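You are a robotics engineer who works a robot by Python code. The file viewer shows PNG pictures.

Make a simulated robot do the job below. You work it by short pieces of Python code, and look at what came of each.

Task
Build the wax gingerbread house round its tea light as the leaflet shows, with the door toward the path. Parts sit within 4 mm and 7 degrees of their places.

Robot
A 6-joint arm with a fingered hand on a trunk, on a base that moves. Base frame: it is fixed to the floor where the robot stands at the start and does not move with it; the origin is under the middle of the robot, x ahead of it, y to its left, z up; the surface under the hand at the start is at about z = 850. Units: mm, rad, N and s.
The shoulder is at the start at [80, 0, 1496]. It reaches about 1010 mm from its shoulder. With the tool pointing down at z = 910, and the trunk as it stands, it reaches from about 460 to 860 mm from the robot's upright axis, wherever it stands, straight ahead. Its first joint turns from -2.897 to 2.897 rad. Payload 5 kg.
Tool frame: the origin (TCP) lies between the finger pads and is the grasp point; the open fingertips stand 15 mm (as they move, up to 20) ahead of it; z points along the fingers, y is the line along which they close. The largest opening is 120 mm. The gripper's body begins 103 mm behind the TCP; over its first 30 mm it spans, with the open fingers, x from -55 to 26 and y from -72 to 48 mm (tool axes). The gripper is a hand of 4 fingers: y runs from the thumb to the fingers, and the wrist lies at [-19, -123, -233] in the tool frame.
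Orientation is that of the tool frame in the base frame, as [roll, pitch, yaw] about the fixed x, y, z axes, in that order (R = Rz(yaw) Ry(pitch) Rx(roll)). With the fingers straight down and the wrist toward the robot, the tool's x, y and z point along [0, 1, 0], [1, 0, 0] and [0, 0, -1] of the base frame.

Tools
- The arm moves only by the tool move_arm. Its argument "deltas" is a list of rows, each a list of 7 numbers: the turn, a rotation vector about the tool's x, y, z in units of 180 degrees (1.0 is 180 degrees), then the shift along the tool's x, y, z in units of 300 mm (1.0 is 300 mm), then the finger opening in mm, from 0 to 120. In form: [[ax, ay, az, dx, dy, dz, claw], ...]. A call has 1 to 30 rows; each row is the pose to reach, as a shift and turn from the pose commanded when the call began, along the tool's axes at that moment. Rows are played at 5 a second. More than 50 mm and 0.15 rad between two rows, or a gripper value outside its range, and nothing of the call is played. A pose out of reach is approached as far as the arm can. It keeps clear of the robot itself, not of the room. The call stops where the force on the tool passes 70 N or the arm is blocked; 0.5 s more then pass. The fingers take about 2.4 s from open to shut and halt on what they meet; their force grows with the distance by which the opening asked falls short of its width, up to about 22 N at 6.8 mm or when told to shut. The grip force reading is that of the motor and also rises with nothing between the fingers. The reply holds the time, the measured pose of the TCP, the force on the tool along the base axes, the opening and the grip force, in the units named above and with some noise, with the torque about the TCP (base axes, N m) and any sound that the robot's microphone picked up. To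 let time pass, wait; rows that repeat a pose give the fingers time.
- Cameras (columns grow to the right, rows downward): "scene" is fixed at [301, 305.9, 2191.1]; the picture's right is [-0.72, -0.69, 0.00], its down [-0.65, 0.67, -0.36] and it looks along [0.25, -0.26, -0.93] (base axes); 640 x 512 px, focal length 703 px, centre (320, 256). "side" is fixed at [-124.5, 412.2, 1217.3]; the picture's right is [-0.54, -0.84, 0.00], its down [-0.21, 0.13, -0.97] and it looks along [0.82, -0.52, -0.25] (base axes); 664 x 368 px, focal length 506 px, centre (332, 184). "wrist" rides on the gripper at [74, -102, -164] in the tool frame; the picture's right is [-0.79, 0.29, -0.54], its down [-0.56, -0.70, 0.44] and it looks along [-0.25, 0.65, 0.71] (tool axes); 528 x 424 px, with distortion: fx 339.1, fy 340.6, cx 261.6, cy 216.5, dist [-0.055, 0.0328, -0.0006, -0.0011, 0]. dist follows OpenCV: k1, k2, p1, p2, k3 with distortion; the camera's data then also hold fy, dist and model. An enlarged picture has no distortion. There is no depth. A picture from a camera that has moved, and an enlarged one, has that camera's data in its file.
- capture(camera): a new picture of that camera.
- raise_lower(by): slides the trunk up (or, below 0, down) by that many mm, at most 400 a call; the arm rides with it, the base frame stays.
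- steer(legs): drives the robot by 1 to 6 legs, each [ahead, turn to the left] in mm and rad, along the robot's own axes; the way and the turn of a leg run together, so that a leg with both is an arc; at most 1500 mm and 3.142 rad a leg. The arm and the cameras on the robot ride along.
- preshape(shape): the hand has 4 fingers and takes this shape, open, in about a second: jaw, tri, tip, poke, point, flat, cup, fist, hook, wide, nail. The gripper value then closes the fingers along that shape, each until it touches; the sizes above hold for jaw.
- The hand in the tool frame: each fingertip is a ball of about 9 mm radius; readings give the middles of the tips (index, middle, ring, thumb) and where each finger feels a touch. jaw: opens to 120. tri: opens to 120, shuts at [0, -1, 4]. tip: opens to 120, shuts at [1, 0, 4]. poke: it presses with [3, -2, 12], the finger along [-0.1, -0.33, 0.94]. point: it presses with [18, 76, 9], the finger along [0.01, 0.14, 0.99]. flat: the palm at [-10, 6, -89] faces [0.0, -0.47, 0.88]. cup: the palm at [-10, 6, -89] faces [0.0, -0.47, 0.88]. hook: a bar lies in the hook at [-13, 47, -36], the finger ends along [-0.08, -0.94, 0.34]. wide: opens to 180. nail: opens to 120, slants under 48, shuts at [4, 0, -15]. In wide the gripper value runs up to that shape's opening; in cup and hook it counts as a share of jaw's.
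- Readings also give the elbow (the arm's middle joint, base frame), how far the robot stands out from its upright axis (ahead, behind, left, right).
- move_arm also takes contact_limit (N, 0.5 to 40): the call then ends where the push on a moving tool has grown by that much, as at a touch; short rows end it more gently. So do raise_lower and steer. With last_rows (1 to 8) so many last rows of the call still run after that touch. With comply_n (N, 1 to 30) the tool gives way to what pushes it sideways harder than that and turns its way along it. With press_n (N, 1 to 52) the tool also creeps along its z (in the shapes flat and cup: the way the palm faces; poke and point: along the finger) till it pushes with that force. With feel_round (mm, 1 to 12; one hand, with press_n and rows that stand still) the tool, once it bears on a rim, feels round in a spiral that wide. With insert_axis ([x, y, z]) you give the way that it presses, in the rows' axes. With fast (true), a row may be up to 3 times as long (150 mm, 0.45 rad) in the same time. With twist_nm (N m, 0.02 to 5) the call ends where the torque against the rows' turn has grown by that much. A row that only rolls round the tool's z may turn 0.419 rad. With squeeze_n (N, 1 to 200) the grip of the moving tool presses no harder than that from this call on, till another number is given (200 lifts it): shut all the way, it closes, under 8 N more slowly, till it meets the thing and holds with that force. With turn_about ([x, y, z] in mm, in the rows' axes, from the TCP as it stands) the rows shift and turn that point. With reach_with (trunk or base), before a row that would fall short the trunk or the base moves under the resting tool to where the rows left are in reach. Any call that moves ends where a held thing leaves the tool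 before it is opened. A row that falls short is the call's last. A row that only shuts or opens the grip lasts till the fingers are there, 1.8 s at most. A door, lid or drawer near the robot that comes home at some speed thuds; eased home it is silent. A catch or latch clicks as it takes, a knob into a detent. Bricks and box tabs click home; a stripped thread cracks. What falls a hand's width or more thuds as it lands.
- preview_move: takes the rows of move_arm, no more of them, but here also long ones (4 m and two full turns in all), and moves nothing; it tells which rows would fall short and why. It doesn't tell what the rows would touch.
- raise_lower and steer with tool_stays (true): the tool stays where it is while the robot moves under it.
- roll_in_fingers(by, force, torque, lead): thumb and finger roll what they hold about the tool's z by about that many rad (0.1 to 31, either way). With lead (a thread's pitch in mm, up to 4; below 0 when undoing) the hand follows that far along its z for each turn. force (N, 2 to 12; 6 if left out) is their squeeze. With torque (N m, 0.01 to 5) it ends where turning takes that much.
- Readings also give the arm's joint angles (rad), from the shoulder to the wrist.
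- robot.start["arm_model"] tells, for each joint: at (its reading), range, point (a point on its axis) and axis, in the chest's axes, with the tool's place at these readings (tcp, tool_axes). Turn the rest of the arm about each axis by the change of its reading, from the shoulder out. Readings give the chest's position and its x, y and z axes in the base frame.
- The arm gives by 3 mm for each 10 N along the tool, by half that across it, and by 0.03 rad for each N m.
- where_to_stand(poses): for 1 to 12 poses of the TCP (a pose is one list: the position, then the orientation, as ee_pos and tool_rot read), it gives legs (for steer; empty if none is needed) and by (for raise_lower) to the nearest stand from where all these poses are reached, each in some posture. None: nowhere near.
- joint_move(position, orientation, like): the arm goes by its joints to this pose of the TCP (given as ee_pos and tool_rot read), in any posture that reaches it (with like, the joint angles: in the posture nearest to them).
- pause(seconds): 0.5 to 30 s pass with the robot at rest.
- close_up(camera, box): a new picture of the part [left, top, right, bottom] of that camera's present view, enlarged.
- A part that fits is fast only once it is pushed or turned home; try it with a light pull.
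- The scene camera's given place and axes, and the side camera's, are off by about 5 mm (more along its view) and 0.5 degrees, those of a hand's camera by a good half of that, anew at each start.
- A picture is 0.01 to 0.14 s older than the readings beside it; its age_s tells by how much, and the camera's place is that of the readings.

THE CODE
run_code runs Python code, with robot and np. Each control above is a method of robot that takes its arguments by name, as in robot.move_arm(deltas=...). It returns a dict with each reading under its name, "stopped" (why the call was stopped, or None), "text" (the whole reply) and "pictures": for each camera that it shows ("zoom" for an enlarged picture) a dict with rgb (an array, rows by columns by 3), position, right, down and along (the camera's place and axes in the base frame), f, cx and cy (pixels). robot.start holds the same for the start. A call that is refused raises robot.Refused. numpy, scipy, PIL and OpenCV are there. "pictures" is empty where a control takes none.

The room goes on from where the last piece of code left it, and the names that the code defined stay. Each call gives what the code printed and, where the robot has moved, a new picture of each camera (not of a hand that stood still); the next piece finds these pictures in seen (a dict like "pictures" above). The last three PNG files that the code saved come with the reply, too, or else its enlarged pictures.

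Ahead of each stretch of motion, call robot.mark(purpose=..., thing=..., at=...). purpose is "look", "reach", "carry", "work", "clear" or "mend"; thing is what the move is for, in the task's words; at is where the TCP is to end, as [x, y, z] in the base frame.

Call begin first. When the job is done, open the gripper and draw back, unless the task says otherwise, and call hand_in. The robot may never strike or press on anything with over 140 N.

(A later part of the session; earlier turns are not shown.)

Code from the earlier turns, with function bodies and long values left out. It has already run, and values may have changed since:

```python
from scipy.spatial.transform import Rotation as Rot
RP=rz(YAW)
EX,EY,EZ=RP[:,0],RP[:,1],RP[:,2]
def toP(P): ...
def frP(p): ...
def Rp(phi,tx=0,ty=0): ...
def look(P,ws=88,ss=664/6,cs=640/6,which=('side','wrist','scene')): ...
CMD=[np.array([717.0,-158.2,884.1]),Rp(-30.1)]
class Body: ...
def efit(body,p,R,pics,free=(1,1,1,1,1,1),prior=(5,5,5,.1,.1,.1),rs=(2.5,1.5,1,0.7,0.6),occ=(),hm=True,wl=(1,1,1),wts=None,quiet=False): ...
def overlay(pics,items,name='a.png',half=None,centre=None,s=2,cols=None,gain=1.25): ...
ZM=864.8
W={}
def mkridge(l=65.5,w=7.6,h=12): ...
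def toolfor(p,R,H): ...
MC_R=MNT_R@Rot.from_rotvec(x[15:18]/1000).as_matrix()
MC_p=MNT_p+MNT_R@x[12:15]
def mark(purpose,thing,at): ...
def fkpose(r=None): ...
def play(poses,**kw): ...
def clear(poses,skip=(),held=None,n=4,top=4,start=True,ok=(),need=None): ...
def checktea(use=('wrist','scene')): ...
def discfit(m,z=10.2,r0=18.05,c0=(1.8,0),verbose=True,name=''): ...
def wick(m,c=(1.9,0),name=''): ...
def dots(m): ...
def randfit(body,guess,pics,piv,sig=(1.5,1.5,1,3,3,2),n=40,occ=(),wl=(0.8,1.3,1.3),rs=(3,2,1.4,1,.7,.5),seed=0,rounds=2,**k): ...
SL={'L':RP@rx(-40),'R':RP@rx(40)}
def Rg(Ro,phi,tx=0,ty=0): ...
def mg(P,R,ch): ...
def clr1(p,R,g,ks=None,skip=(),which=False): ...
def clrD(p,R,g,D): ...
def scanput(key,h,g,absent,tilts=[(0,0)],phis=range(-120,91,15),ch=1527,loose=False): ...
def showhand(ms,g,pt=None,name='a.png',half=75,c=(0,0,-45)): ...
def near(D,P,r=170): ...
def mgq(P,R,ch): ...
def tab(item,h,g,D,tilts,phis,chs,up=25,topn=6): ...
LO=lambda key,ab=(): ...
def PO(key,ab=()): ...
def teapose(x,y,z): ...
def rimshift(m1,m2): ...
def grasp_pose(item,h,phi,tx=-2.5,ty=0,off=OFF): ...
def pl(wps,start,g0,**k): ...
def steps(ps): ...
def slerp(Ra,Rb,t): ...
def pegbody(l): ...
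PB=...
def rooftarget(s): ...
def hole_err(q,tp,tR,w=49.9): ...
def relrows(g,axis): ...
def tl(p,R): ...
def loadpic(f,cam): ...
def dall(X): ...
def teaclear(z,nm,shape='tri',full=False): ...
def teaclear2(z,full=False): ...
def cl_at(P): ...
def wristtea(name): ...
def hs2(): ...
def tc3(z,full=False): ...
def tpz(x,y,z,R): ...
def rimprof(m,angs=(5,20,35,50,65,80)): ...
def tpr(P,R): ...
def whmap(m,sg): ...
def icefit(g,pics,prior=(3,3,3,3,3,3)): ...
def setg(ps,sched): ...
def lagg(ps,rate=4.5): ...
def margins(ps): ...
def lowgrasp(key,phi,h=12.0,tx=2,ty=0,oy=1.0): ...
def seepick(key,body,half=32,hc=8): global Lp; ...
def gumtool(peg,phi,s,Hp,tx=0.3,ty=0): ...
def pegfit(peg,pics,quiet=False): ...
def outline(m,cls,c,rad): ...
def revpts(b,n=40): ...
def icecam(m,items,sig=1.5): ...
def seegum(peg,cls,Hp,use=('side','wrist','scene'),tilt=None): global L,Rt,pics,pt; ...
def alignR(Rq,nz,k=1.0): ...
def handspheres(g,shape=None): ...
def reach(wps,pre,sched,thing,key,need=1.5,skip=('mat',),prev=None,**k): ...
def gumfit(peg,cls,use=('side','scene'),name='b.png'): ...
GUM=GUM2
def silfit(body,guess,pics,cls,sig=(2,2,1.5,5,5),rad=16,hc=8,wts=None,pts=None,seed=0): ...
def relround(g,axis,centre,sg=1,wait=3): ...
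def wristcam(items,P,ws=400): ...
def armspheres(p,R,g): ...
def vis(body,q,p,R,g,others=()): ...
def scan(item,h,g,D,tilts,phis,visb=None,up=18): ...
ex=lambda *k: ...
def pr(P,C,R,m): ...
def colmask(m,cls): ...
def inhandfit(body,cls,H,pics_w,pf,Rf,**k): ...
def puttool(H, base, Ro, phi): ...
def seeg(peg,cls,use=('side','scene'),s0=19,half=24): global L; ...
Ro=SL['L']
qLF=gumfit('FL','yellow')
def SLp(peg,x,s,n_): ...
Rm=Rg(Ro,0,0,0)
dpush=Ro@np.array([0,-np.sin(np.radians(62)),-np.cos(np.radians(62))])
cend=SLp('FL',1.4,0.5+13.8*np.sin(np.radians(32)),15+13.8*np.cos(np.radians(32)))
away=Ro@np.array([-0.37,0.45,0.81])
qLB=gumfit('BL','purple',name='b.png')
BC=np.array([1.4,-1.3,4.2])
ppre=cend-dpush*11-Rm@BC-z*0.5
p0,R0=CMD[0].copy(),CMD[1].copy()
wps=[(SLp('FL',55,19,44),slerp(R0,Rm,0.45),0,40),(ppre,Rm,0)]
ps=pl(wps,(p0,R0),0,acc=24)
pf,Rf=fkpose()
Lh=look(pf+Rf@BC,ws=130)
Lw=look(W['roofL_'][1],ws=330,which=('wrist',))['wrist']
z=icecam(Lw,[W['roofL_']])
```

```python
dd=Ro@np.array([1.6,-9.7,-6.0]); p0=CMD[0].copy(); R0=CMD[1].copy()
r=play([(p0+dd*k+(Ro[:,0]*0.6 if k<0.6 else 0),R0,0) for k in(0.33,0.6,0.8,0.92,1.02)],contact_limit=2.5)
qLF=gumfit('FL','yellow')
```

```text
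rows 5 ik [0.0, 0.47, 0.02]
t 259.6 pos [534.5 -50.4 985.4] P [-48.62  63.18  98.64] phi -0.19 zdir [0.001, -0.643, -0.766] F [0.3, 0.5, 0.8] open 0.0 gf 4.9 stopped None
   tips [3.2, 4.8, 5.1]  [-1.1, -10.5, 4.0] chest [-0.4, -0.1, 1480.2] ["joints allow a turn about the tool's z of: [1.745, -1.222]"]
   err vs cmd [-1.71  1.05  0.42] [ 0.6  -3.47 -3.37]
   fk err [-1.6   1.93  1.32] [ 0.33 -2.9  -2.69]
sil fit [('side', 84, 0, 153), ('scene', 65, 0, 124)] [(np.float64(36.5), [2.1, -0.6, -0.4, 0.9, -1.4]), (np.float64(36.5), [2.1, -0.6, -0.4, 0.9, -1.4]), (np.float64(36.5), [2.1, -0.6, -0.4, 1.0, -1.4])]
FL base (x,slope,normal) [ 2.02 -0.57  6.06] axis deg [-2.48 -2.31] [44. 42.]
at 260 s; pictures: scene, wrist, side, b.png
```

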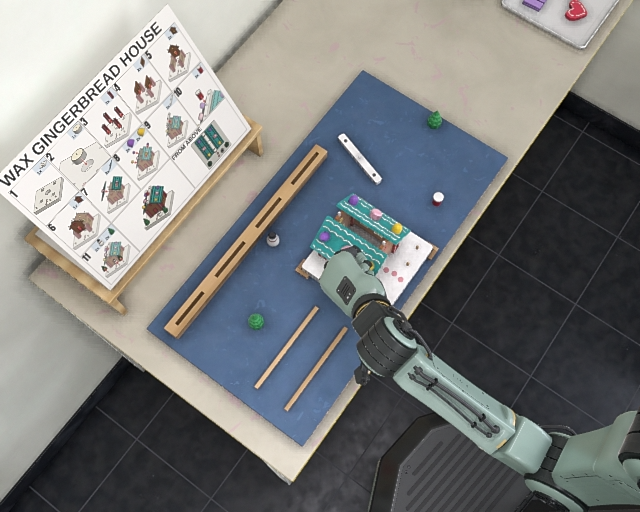

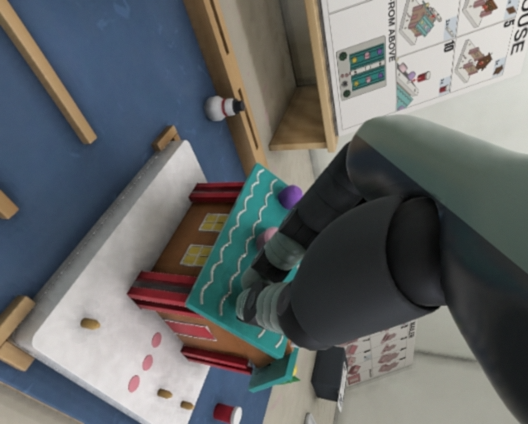

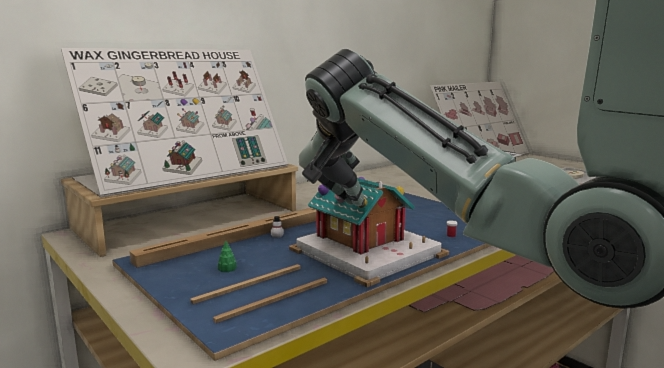

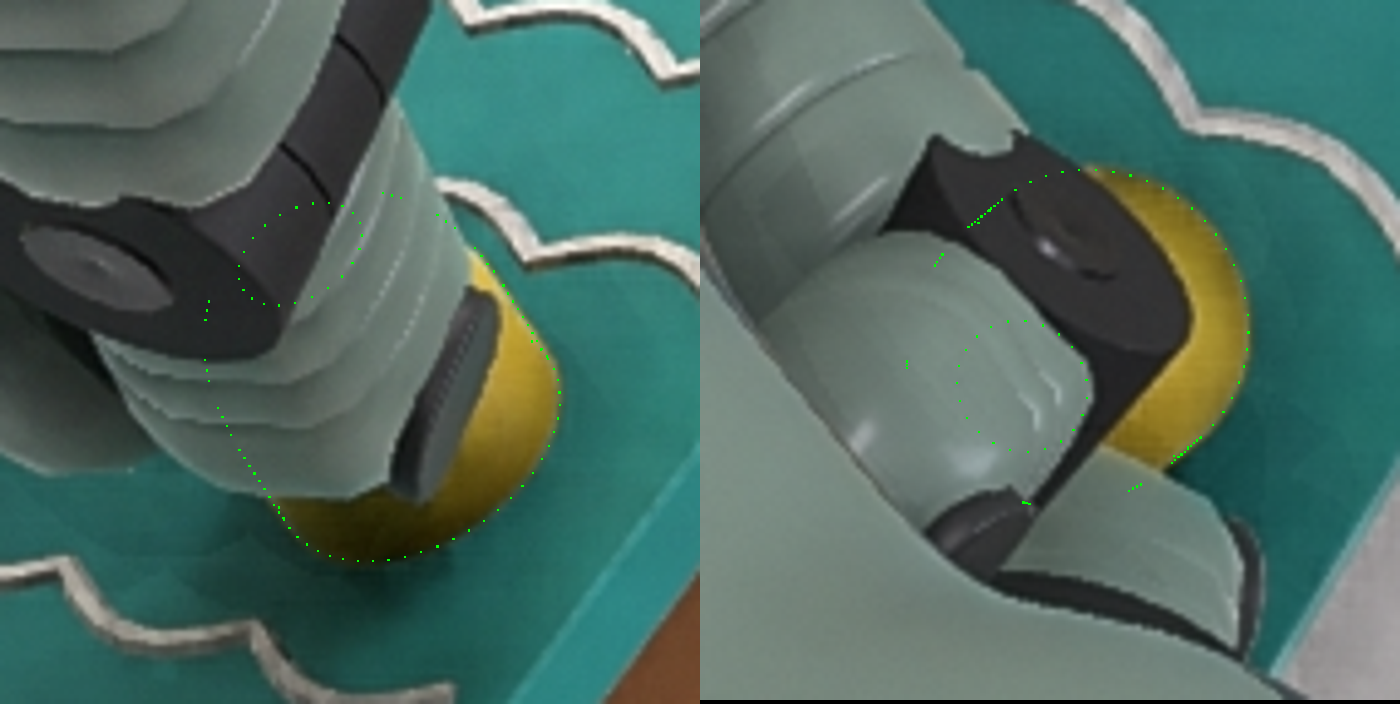

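```python
W['gumLF']=[GUM,*qLF]
RB_=W['ridge'][0]
yawr=np.degrees(np.arctan2(*(W['ridge'][2][:,0]@RP)[[1,0]])); print(yawr)
Rr=Rp(yawr-90,-3,8); cr=W['ridge'][1]
pgr=cr+EZ*11.2-Rr@[0.7,-0.7,4.0]; print(toP(pgr),pgr[2]-ZM)
p0,R0=CMD[0].copy(),CMD[1].copy()
away=Ro@np.array([0,0.45,0.89])
wps=[(p0+away*30,R0,26,16),(frP([-15,20,168]),slerp(R0,Rr,0.4),26,40),(frP([80,-125,135]),slerp(R0,Rr,0.83),26,60),(pgr+EZ*45,Rr,26,30),(pgr,Rr,26)]
ps=setg(pl(wps,(p0,R0),26,w=0.147,acc=20),{0:0,1:26}); steps(ps); print(margins(ps)); clear(lagg(ps)[1:],skip=('mat',),start=False,top=6)
```

```text
-18.077447759657073
[ 118.79 -176.84   -6.8 ] 15.15800268055068
   [-47.1  71.9 102.5] d 11 r 0.000 g 0
   [-44.2  82.2 114.7] d 16 r 0.071 g 26
   [-38.6  71.1 125.3] d 16 r 0.140 g 26
   [-32.8  58.5 135.8] d 17 r 0.145 g 26
   [-26.9  45.9 146.3] d 17 r 0.145 g 26
   [-20.   32.  155.1] d 18 r 0.145 g 26
   [-11.2  15.9 160.8] d 19 r 0.145 g 26
   [  0.5  -3.5 162. ] d 23 r 0.145 g 26
   [ 16.  -27.3 157.2] d 29 r 0.145 g 26
   [ 32.  -51.8 151.7] d 30 r 0.145 g 26
   [ 48.  -76.2 146.1] d 30 r 0.145 g 26
   [  64.1 -100.4  137.5] d 30 r 0.145 g 26
   [  80.2 -124.1  121.5] d 33 r 0.145 g 26
   [  96.5 -147.1   93.4] d 40 r 0.145 g 26
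   [ 111.7 -167.4   55. ] d 46 r 0.133 g 26
   [ 118.2 -176.1   22.1] d 35 r 0.057 g 26
   [ 118.8 -176.8    0.9] d 21 r 0.005 g 26
   [ 118.8 -176.8   -6.8] d 8 r 0.000 g 26
[0.46, 0.46, 0.47, 0.48, 0.48, 0.44, 0.4, 0.38, 0.37, 0.37, 0.36, 0.37, 0.39, 0.44, 0.54, 0.64, 0.52, 0.46]
clear [('ridge', 6.1), ('gumLF', 19.3), ('roofR_', 19.3), ('roofL_', 24.0), ('gabF', 24.4), ('gumRB', 25.8)]
at 260 s; pictures: none, as the robot has not moved
```

```python
pgr=pgr-EZ*1.2
wps[-2:]=[(pgr+EZ*45,Rr,26,30),(pgr,Rr,26)]
ps=setg(pl(wps,(p0,R0),26,w=0.147,acc=20),{0:0,1:26})
mark('reach','ridge bar',pgr)
r=play(ps,squeeze_n=200)
seepick('ridge',RB_,half=30,hc=8)
```

```text
rows 18 ik [0.0, 0.36, 0.26]
t 263.8 pos [ 732.4 -264.   879. ] P [ 118.37 -175.37   -7.76] phi -108.72 zdir [0.121, -0.092, -0.988] F [-0.3, -0.3, -0.9] open 27.0 gf 0.1 stopped None
   tips [0.8, 22.0, 3.4]  [0.5, -23.9, 2.8] chest [-0.5, -0.1, 1480.2] ["joints allow a turn about the tool's z of: [0.0, -2.443]"]
   err vs cmd [-0.62  1.4   0.24] [ 1.73 -5.78 -3.63]
   fk err [-0.42  0.81  1.31] [ 0.01 -5.54 -4.7 ]
elapsed 60.6 TCP over mat fk 15.3 read 14.2 part in tool by fk [ 1.06 -0.16  5.92] touch []
at 264 s; pictures: scene, wrist, side, a.png
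```

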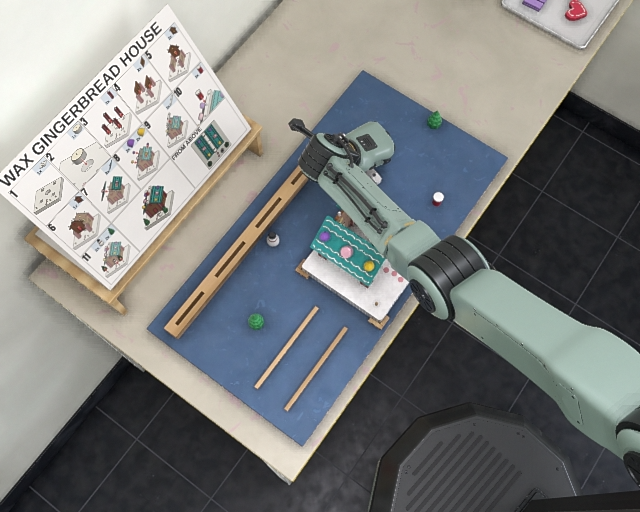

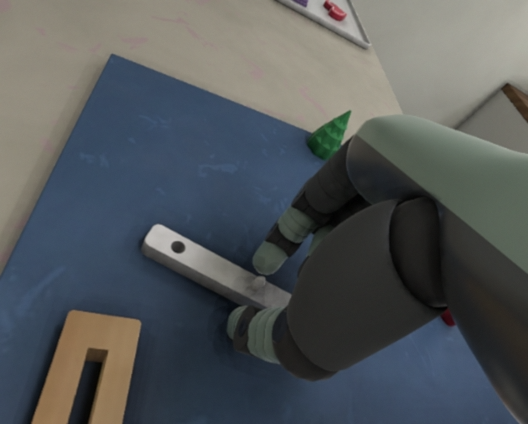

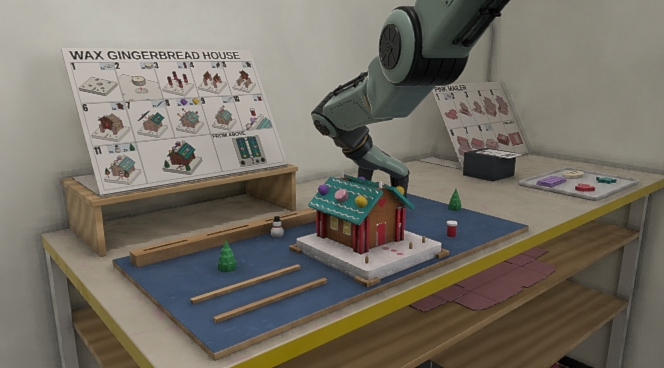

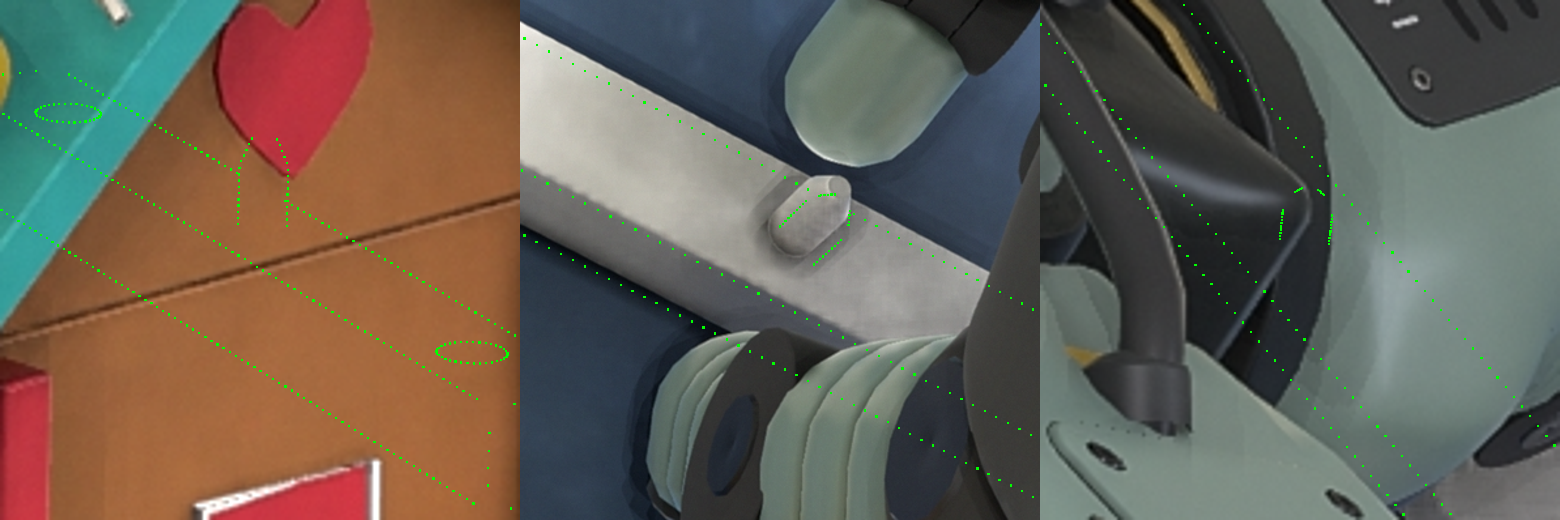

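```python
pf,Rf=fkpose(); Lr=look(W['ridge'][1]+W['ridge'][2][:,0]*28+EZ*8,ws=200,which=('wrist',))['wrist']; Lr['C'],Lr['R']=pf+Rf@MC_p,Rf@MC_R
qr=efit(RB_,*W['ridge'][1:],[Lr],rs=(3,2,1.2,.8,.5),prior=(3,3,3,.005,.005,.03),quiet=True)
print('shift',(qr[0]-W['ridge'][1])@RP,Rot.from_matrix(qr[1]@W['ridge'][2].T).as_rotvec()@RP*57.3,'base in tool',(qr[0]-pf)@Rf,'TCP over base',(pf-qr[0])@EZ,'axis in tool',qr[1][:,0]@Rf)
overlay([Lr],[(RB_,*qr)],s=2,gain=1.3)
qLF=gumfit('FL','yellow')
```

```text
shift [ 1.97 -2.81  0.48] [-6.27  0.87  0.56] base in tool [ 2.48  1.4  15.33] TCP over base 14.725248208976154 axis in tool [ 0.99 -0.02  0.12]
sil fit [('side', 127, 0, 192), ('scene', 172, 0, 172)] [(np.float64(27.1), [2.0, -0.4, -0.6, 3.7, -0.8]), (np.float64(27.1), [2.0, -0.4, -0.6, 3.7, -0.8]), (np.float64(28.8), [2.0, -0.3, -1.3, 3.3, -0.9])]
FL base (x,slope,normal) [ 1.97 -0.67  5.85] axis deg [ 0.04 -0.13] [78. 72.]
at 264 s; pictures: a.png, b.png
```

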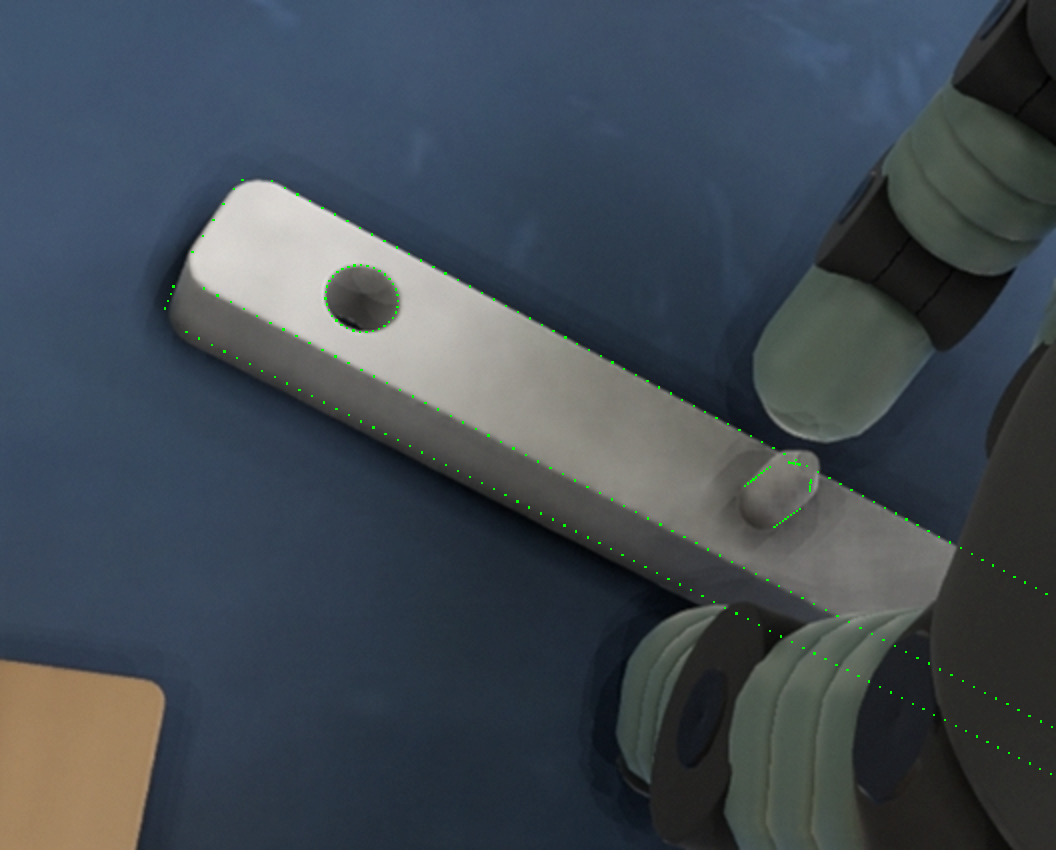

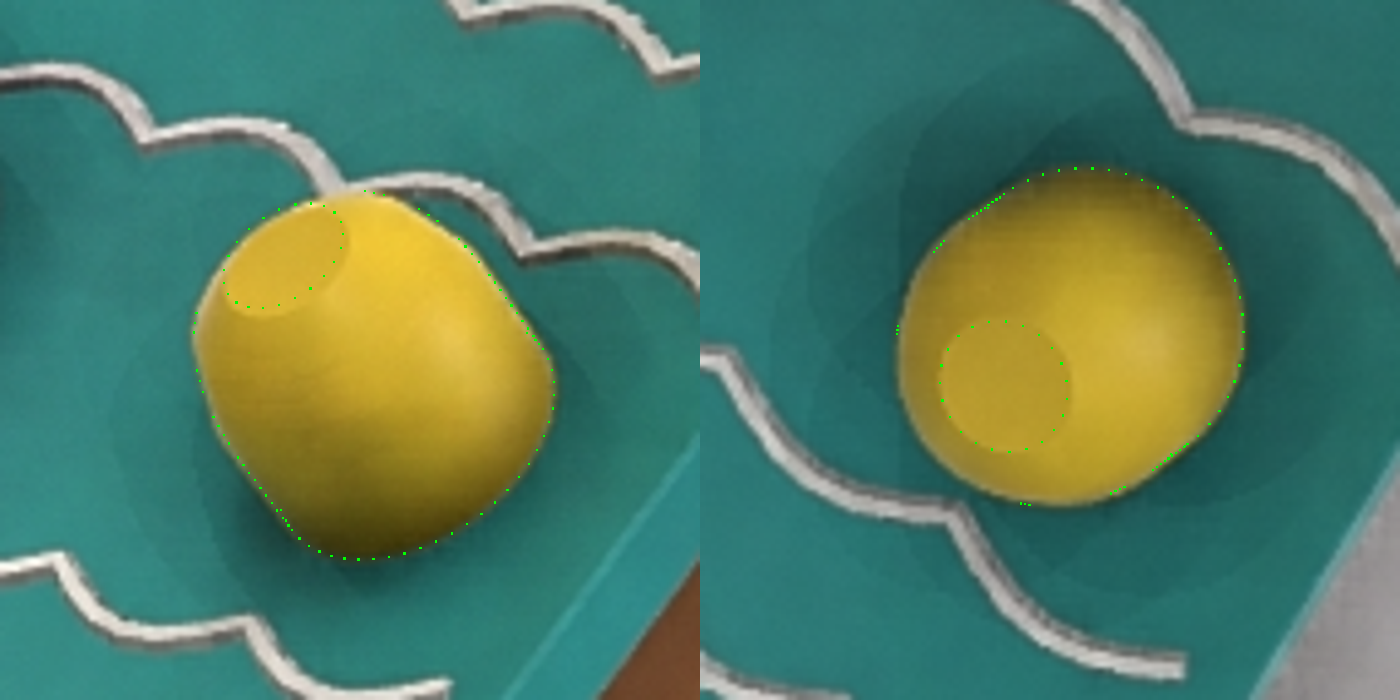

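```python
W['gumLF']=[GUM,*qLF]
R1=CMD[1].copy(); ax=W['ridge'][2][:,0]*np.sign(W['ridge'][2][:,0]@R1[:,0]); p1=CMD[0]+ax*3.0+R1[:,1]*0.7-EZ*1.6
r=play([(p1,R1,0)]*4,squeeze_n=7)
pf,Rf=fkpose(); Lr=look(W['ridge'][1]+W['ridge'][2][:,0]*28+EZ*8,ws=200,which=('wrist',))['wrist']; Lr['C'],Lr['R']=pf+Rf@MC_p,Rf@MC_R
qr=efit(RB_,W['ridge'][1]+RP@[2,-1.5,0.4],W['ridge'][2],[Lr],rs=(3,2,1.2,.8,.5),free=(1,1,1,0,0,1),prior=(3,3,3,.005,.005,.03),quiet=True)
print('shift',(qr[0]-W['ridge'][1])@RP,Rot.from_matrix(qr[1]@W['ridge'][2].T).as_rotvec()@RP*57.3,'base in tool',(qr[0]-pf)@Rf,'TCP over base',(pf-qr[0])@EZ,'axis in tool',qr[1][:,0]@Rf)
overlay([Lr],[(RB_,*qr)],s=2,gain=1.3)
```

```text
rows 4 ik [0.0, 0.37, 0.12]
t 265.1 pos [ 734.8 -265.8  878.6] P [ 120.5  -177.47   -8.16] phi -108.72 zdir [0.121, -0.092, -0.988] F [-0.3, 0.5, -0.2] open 16.0 gf 6.9 stopped None
   tips [2.1, 16.1, 4.4]  [-0.5, -15.2, 3.5] chest [-0.2, -0.3, 1480.2] ['mean force: [-0.3, 0.38, 0.63]', 'touch: [[2.6, 8.6, 4.2], -, -, [-0.6, -6.8, 4.2]]', "joints allow a turn about the tool's z of: [0.0, -2.443]"]
   err vs cmd [-1.04  0.82  1.41] [ 1.73 -5.78 -3.63]
   fk err [-0.91  1.15  1.97] [ 0.19 -5.6  -2.67]
shift [ 2.26 -0.2   3.24] [0.   0.   0.49] base in tool [ 0.08 -1.45 11.13] TCP over base 11.059825041717659 axis in tool [ 0.99 -0.02  0.14]
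at 265 s; pictures: scene, wrist, side, a.png
```

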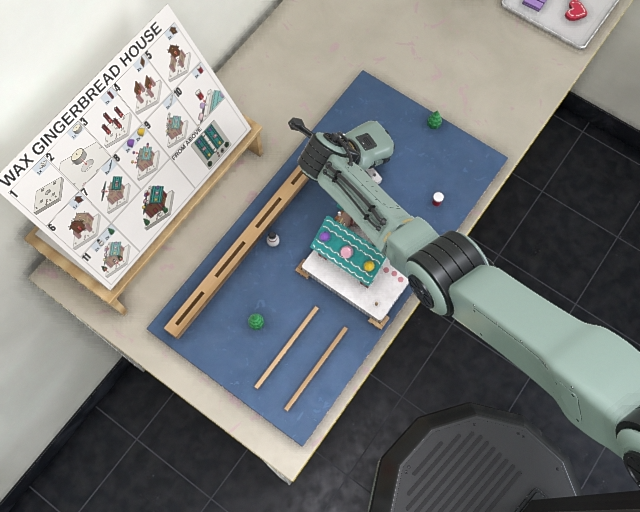

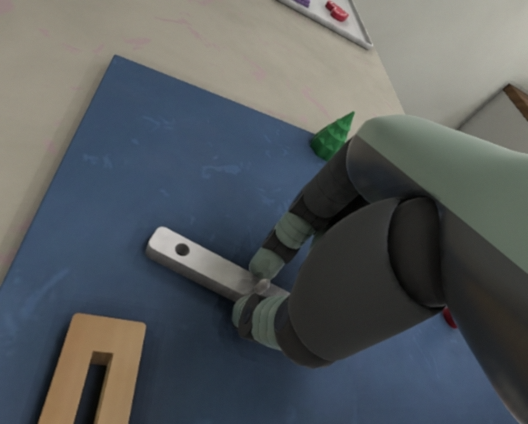

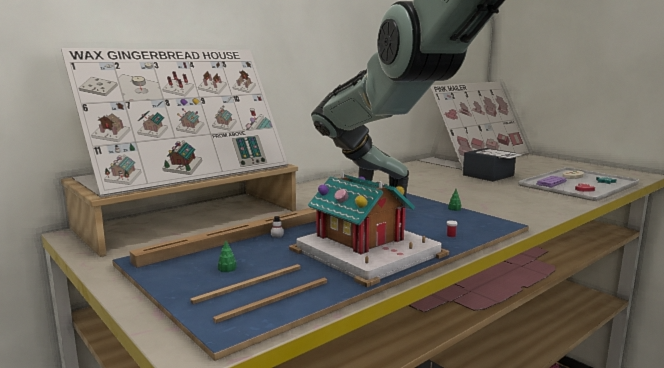

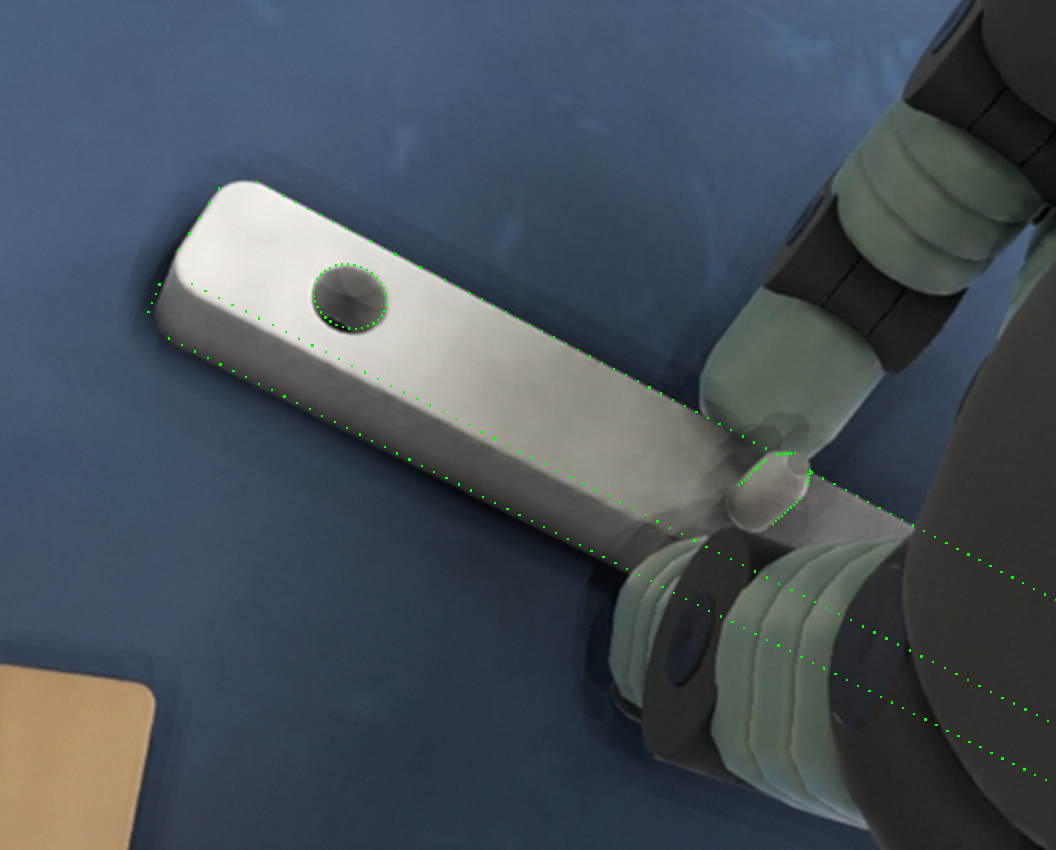

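```python
TP=Body().rev([(2.8,0),(2.8,8.3),(1.3,11.8)])
tp={'B':frP([49.7,0.5,105.2]),'F':frP([-49.8,0.1,105.2])}
LT={k:look(tp[k]+EZ*6,which=('side','scene')) for k in tp}
overlay([LT['B']['side'],LT['B']['scene']],[(TP,tp['B'],RP)],'a.png',half=15,centre=tp['B']+EZ*6)
overlay([LT['F']['side'],LT['F']['scene'],Lh['scene']],[(TP,tp['F'],RP)],'b.png',half=15,centre=tp['F']+EZ*6)
```

```text
at 265 s; pictures: a.png, b.png
```

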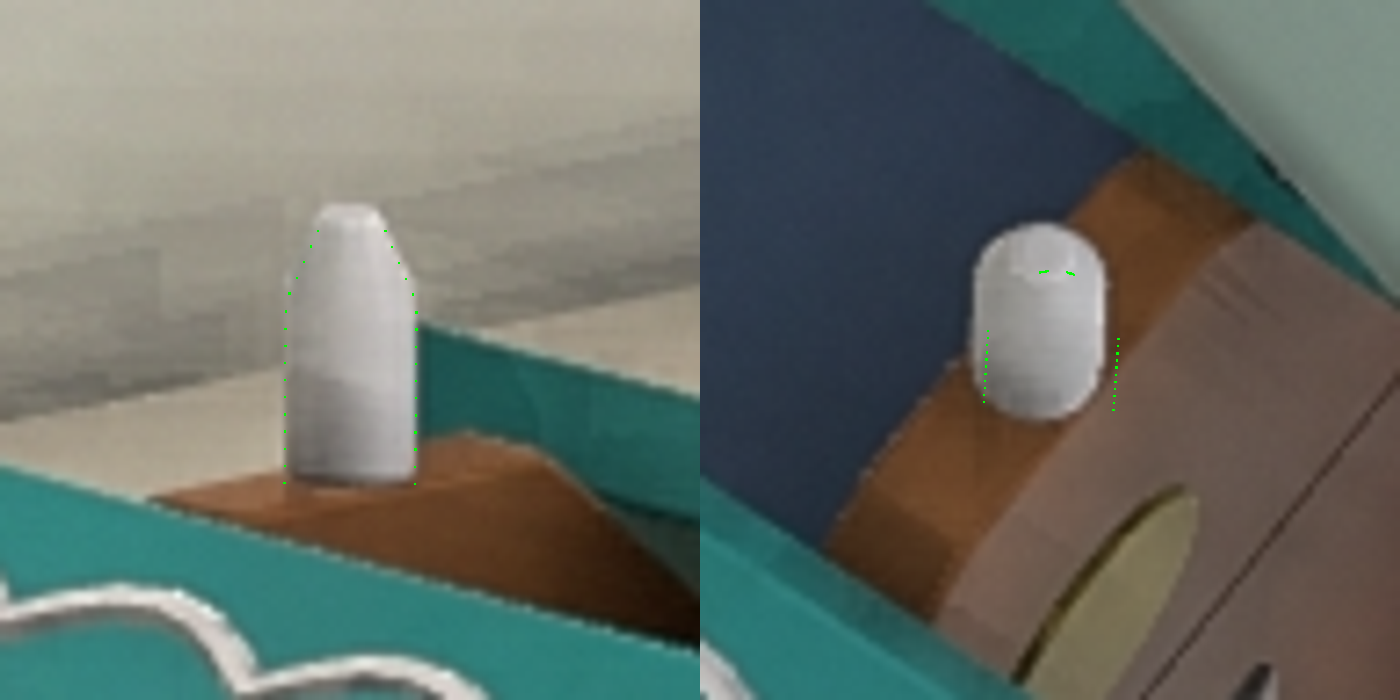

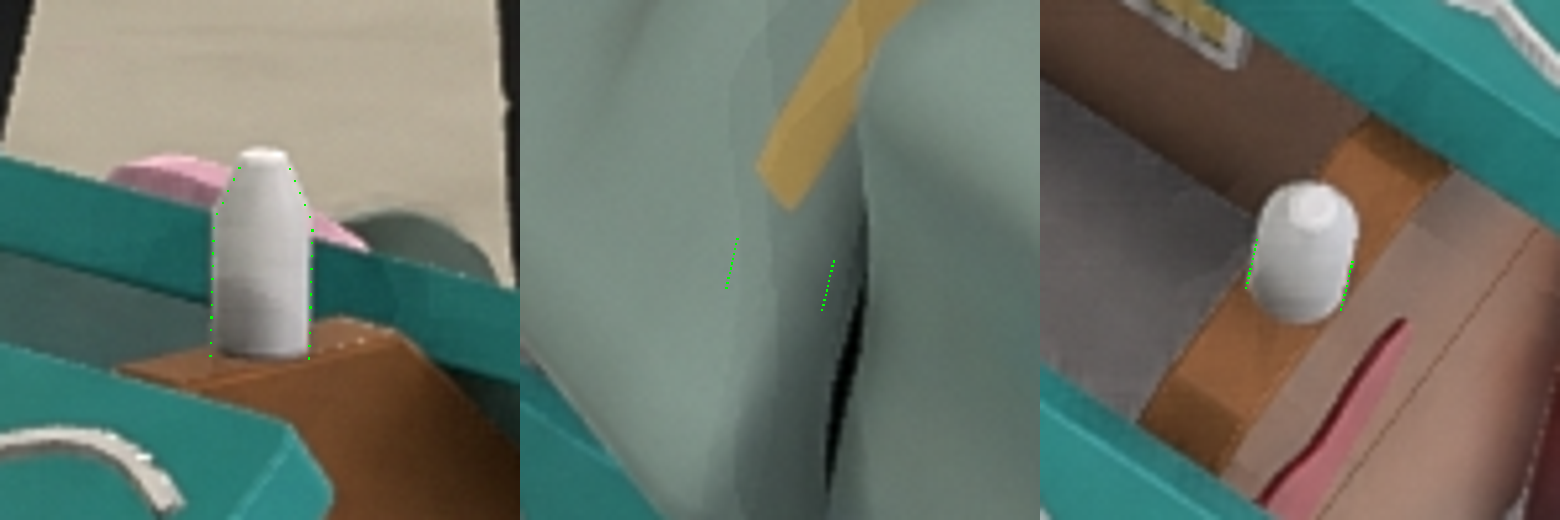

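```python
TP=Body().rev([(2.8,0.2),(2.8,8.8),(1.3,12.5)],rings=(0,2))
for k,pp in(('B',[LT['B']['side'],LT['B']['scene']]),('F',[LT['F']['side'],Lh['scene']])):
    tp[k]=efit(TP,tp[k],RP,pp,free=(1,1,1,0,0,0),rs=(1.5,1,.7,.5),hm=False)[0]
overlay([LT['B']['side'],LT['B']['scene']],[(TP,tp['B'],RP)],'a.png',half=15,centre=tp['B']+EZ*6)
d=(tp['B']-tp['F']); print('spacing',np.linalg.norm(d)); yaw_t=np.arctan2(d@EY,d@EX)
RT=(0.5*(tp['B']+tp['F']),Rot.from_rotvec(EZ*yaw_t).as_matrix()@RP); print(toP(RT[0]),np.degrees(yaw_t))
RB_=mkridge(l=65.5,w=7.9,h=12)
Hr=(np.array([-1,0.6,13.8]),Rf.T@qr[1])
Wr=W.pop('ridge')
pe,Re=toolfor(RT[0]+EZ*19,RT[1],Hr); p0,R0=CMD[0].copy(),CMD[1].copy()
wps=[(p0+EZ*40,slerp(R0,Re,0.05),0,30),(frP([70,-110,150]),slerp(R0,Re,0.6),0,50),(pe+EZ*22-EY*8,Re,0,22),(pe,Re,0)]
ps=pl(wps,(p0,R0),0); steps(ps); print(margins(ps)); clear(ps[1:],skip=('mat',),held=(RB_,*Hr,16),start=False,top=6)
print(margins([(*toolfor(RT[0],RT[1],Hr),0)]))
```

```text
fit P [ 51.28  -0.82 105.16] rot deg (plate axes) [0. 0. 0.] ['side 35/56', 'scene 53/57']
fit P [-49.33  -0.57 105.61] rot deg (plate axes) [0. 0. 0.] ['side 41/57', 'scene 52/57']
spacing 100.6137231443086
[  0.98  -0.7  105.39] -0.14213662748605477
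   [ 121.4 -178.4   -1.9] d 8 r 0.003 g 0
   [ 120.2 -176.9   19.8] d 22 r 0.011 g 0
   [ 111.8 -165.7   52.6] d 36 r 0.032 g 0
   [  96.6 -145.4   88.2] d 44 r 0.049 g 0
   [  80.7 -124.2  122.9] d 44 r 0.050 g 0
   [ 59.8 -94.8 147. ] d 43 r 0.051 g 0
   [ 36.  -60.1 154.9] d 43 r 0.044 g 0
   [ 16.2 -31.2 157.8] d 35 r 0.034 g 0
   [  3.2 -10.4 154.9] d 25 r 0.022 g 0
   [  0.1  -1.4 143.3] d 15 r 0.005 g 0
   [ -0.    0.6 138.1] d 5 r 0.000 g 0
[0.47, 0.65, 0.54, 0.43, 0.33, 0.25, 0.19, 0.15, 0.13, 0.15, 0.15]
clear [('held-gabB', 7.7), ('held-gabF', 8.1), ('roofR_', 12.4), ('roofL_', 13.2), ('held-roofR_', 16.5), ('held-roofL_', 17.3)]
[0.19]
at 265 s; pictures: a.png
```

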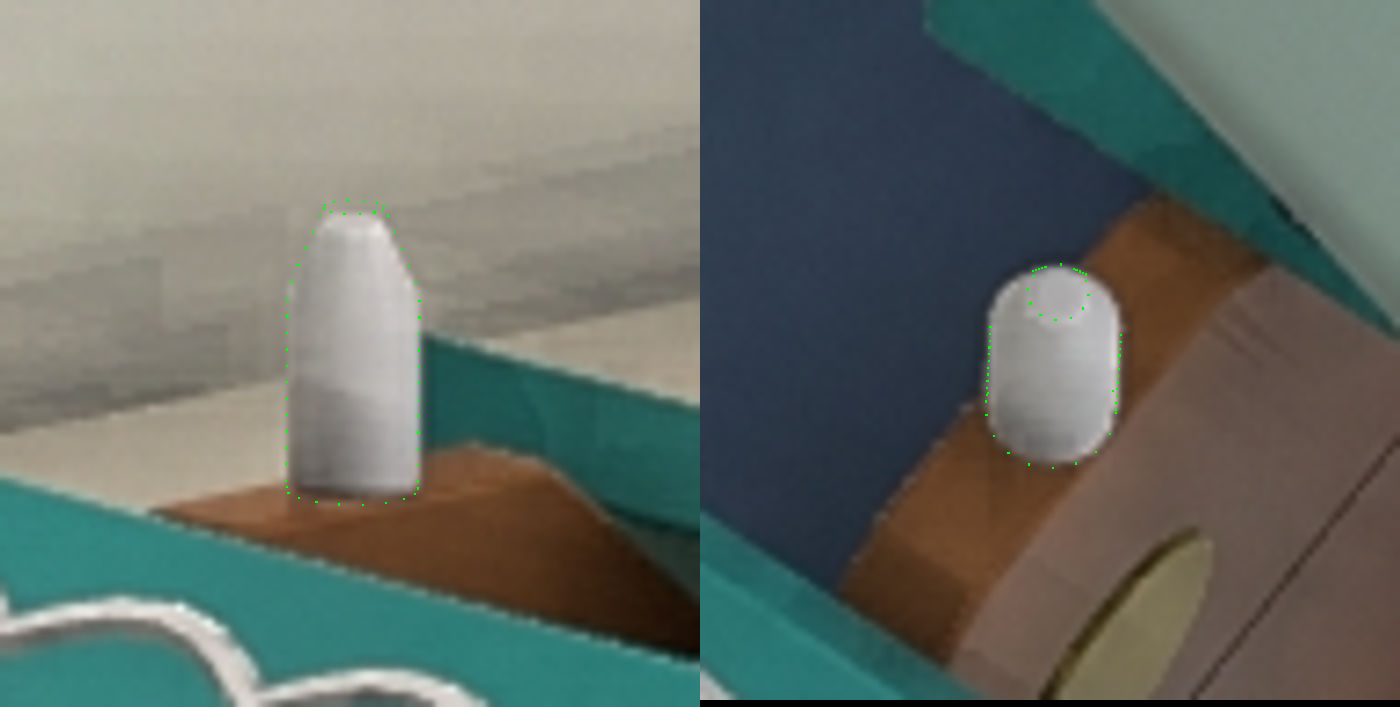

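```python
mark('carry','ridge bar',toolfor(*RT,Hr)[0])
r=play(ps)
pf,Rf=fkpose(); g_=(pf+Rf@Hr[0],Rf@Hr[1])
Lr=look(g_[0]+EZ*3,ws=260,ss=120,cs=120); Lr['wrist']['C'],Lr['wrist']['R']=pf+Rf@MC_p,Rf@MC_R
overlay([Lr['side'],Lr['scene']],[(RB_,*g_),(TP,tp['B'],RP),(TP,tp['F'],RP)],'a.png',half=(62,50),centre=g_[0])
overlay([Lr['wrist']],[(RB_,*g_),(TP,tp['B'],RP),(TP,tp['F'],RP)],'b.png')
```

```text
rows 11 ik [0.0, 0.13, 0.26]
t 267.8 pos [ 590.7 -104.4 1025.5] P [ -0.29   2.04 138.74] phi -91.28 zdir [0.148, -0.048, -0.988] F [0.3, 0.3, -0.4] open 13.9 gf 7.0 stopped None
   tips [2.2, 15.7, 5.0]  [0.4, -14.0, 3.5] chest [-0.2, -0.2, 1480.2] ['touch: [[1.0, 10.4, 4.8], -, -, [-0.4, -6.0, 4.5]]', "joints allow a turn about the tool's z of: [0.175, -2.793]"]
   err vs cmd [-0.48  1.37  0.6 ] [ 5.23 -3.51 -0.82]
   fk err [-1.14  0.4   1.2 ] [ 3.18 -4.43 -1.51]
at 268 s; pictures: scene, wrist, side, a.png, b.png
```

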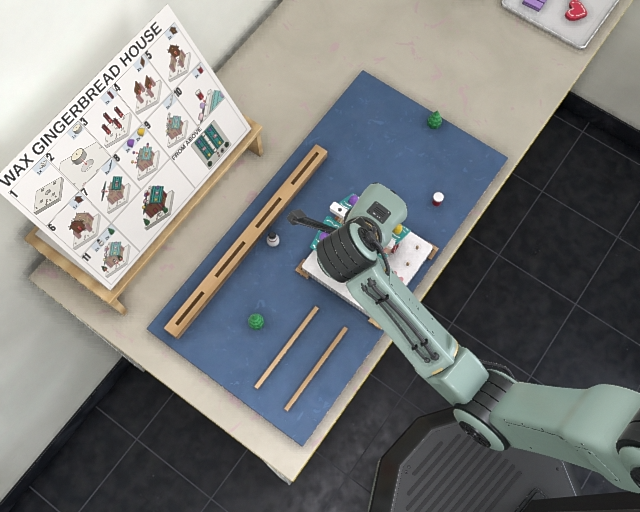

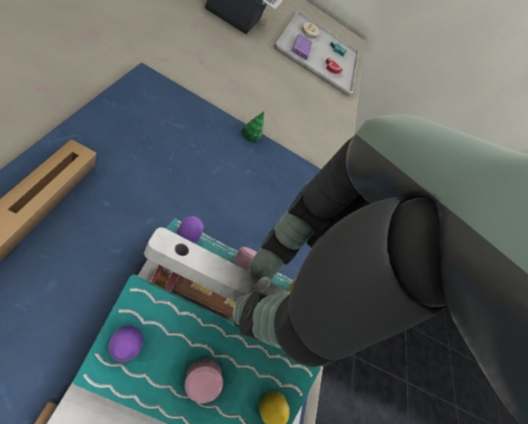

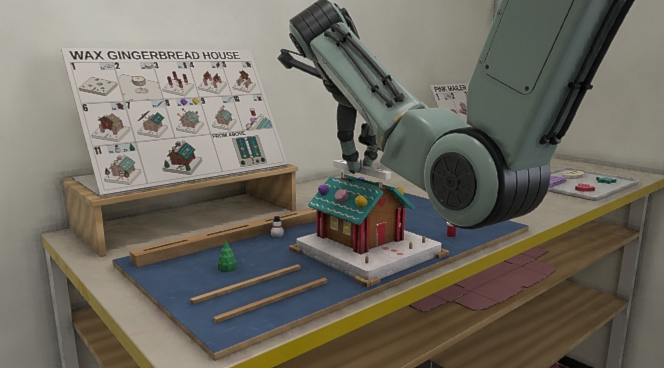

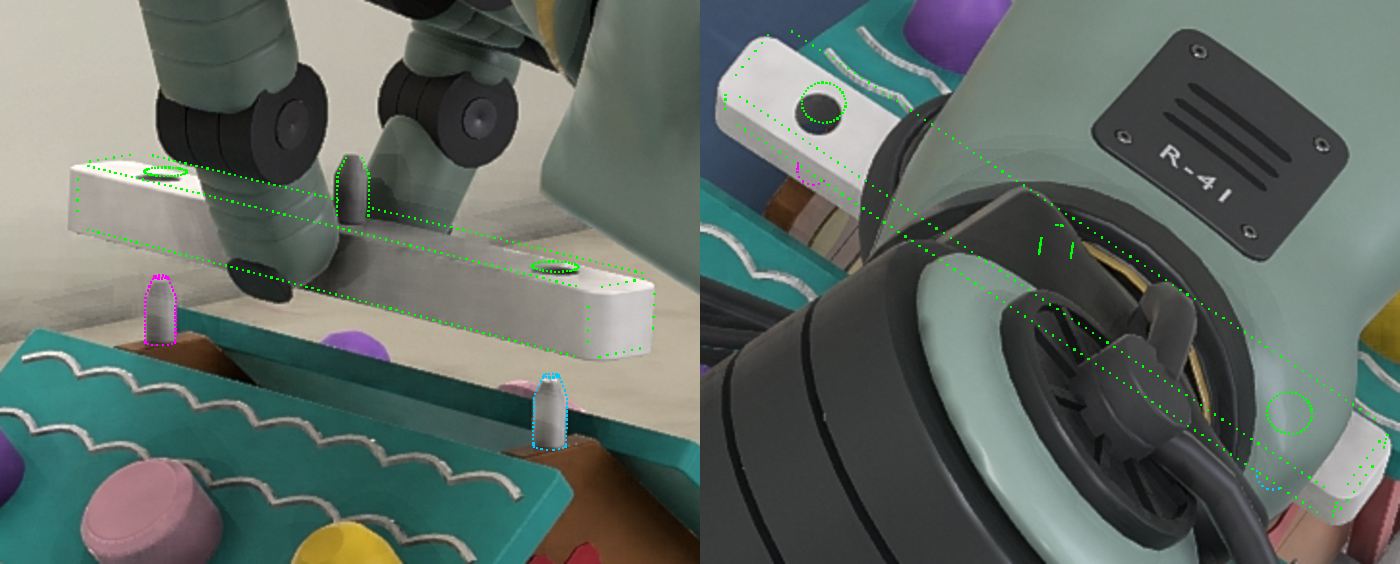

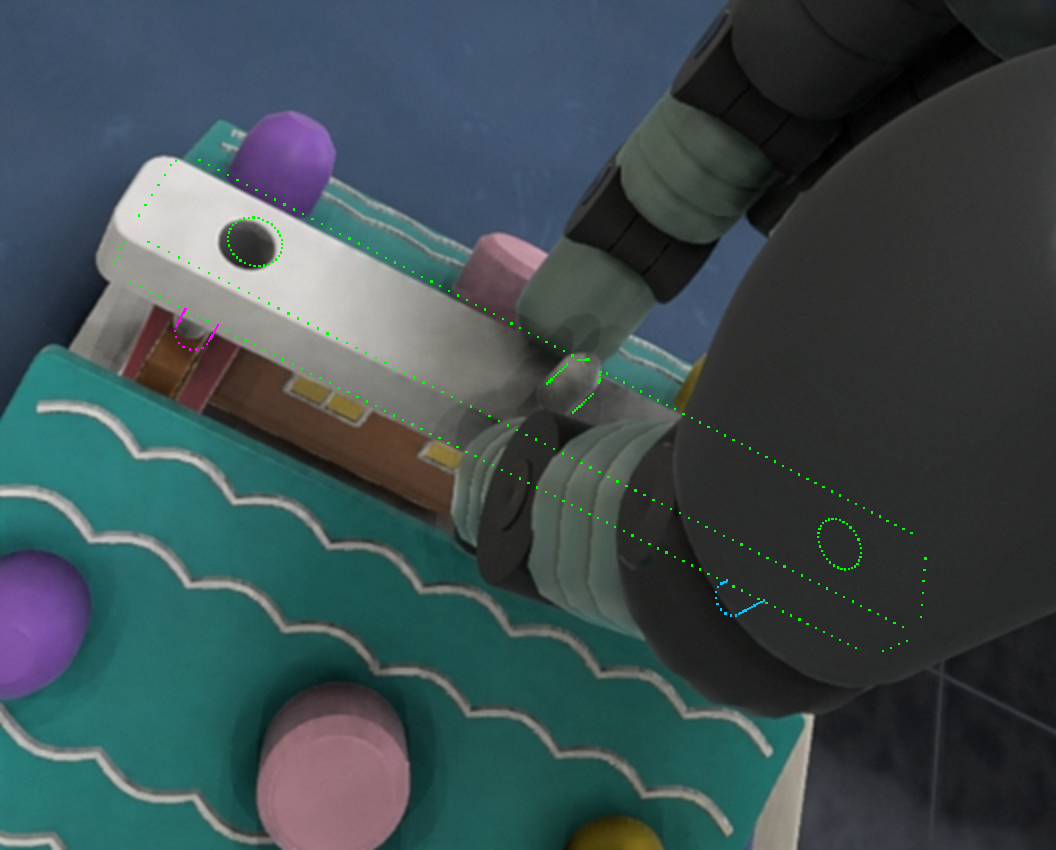

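```python
RB_=mkridge(l=67.6,w=7.9,h=12)
pp=[Lr['side'],Lr['scene']]
q_=efit(RB_,*g_,pp,rs=(2.5,1.5,1,.7,.5),prior=(3,3,3,.03,.03,.03))
for k,s in(('B',1),('F',-1)):
    a=q_[1][:,0]*np.sign(q_[1][:,0]@EX); print(k,'hole-peg',(q_[0]+a*s*49.9-tp[k])@RP)
print('in tool',(q_[0]-pf)@Rf)
overlay(pp,[(RB_,*q_),(TP,tp['B'],RP),(TP,tp['F'],RP)],'a.png',half=(62,50),centre=g_[0])
Lw=Lr['wrist']; z=icecam(Lw,[W['roofL_']])
q3=efit(RB_,*q_,[Lw],rs=(1.5,1,.7,.5),prior=(1,1,1,.01,.01,.01)); print('wrist: B hole-peg',(q3[0]+a*49.9-tp['B'])@RP)
overlay([Lw],[(RB_,*q_),(TP,tp['B'],RP),(TP,tp['F'],RP)],'b.png')
```

```text
fit P [ -0.34   1.59 124.86] rot deg (plate axes) [ 2.69 -0.09  0.62] ['side 224/273', 'scene 115/145']
B hole-peg [-1.72  2.95 19.79]
F hole-peg [-0.9   1.62 19.15]
in tool [-1.37 -1.27 14.39]
ice cam shift [-1.54  1.31 -0.35] score 231
fit P [ -0.55   1.35 124.5 ] rot deg (plate axes) [ 1.86 -0.01  0.39] ['wrist 111/124']
wrist: B hole-peg [-1.93  2.72 19.43]
at 268 s; pictures: a.png, b.png
```

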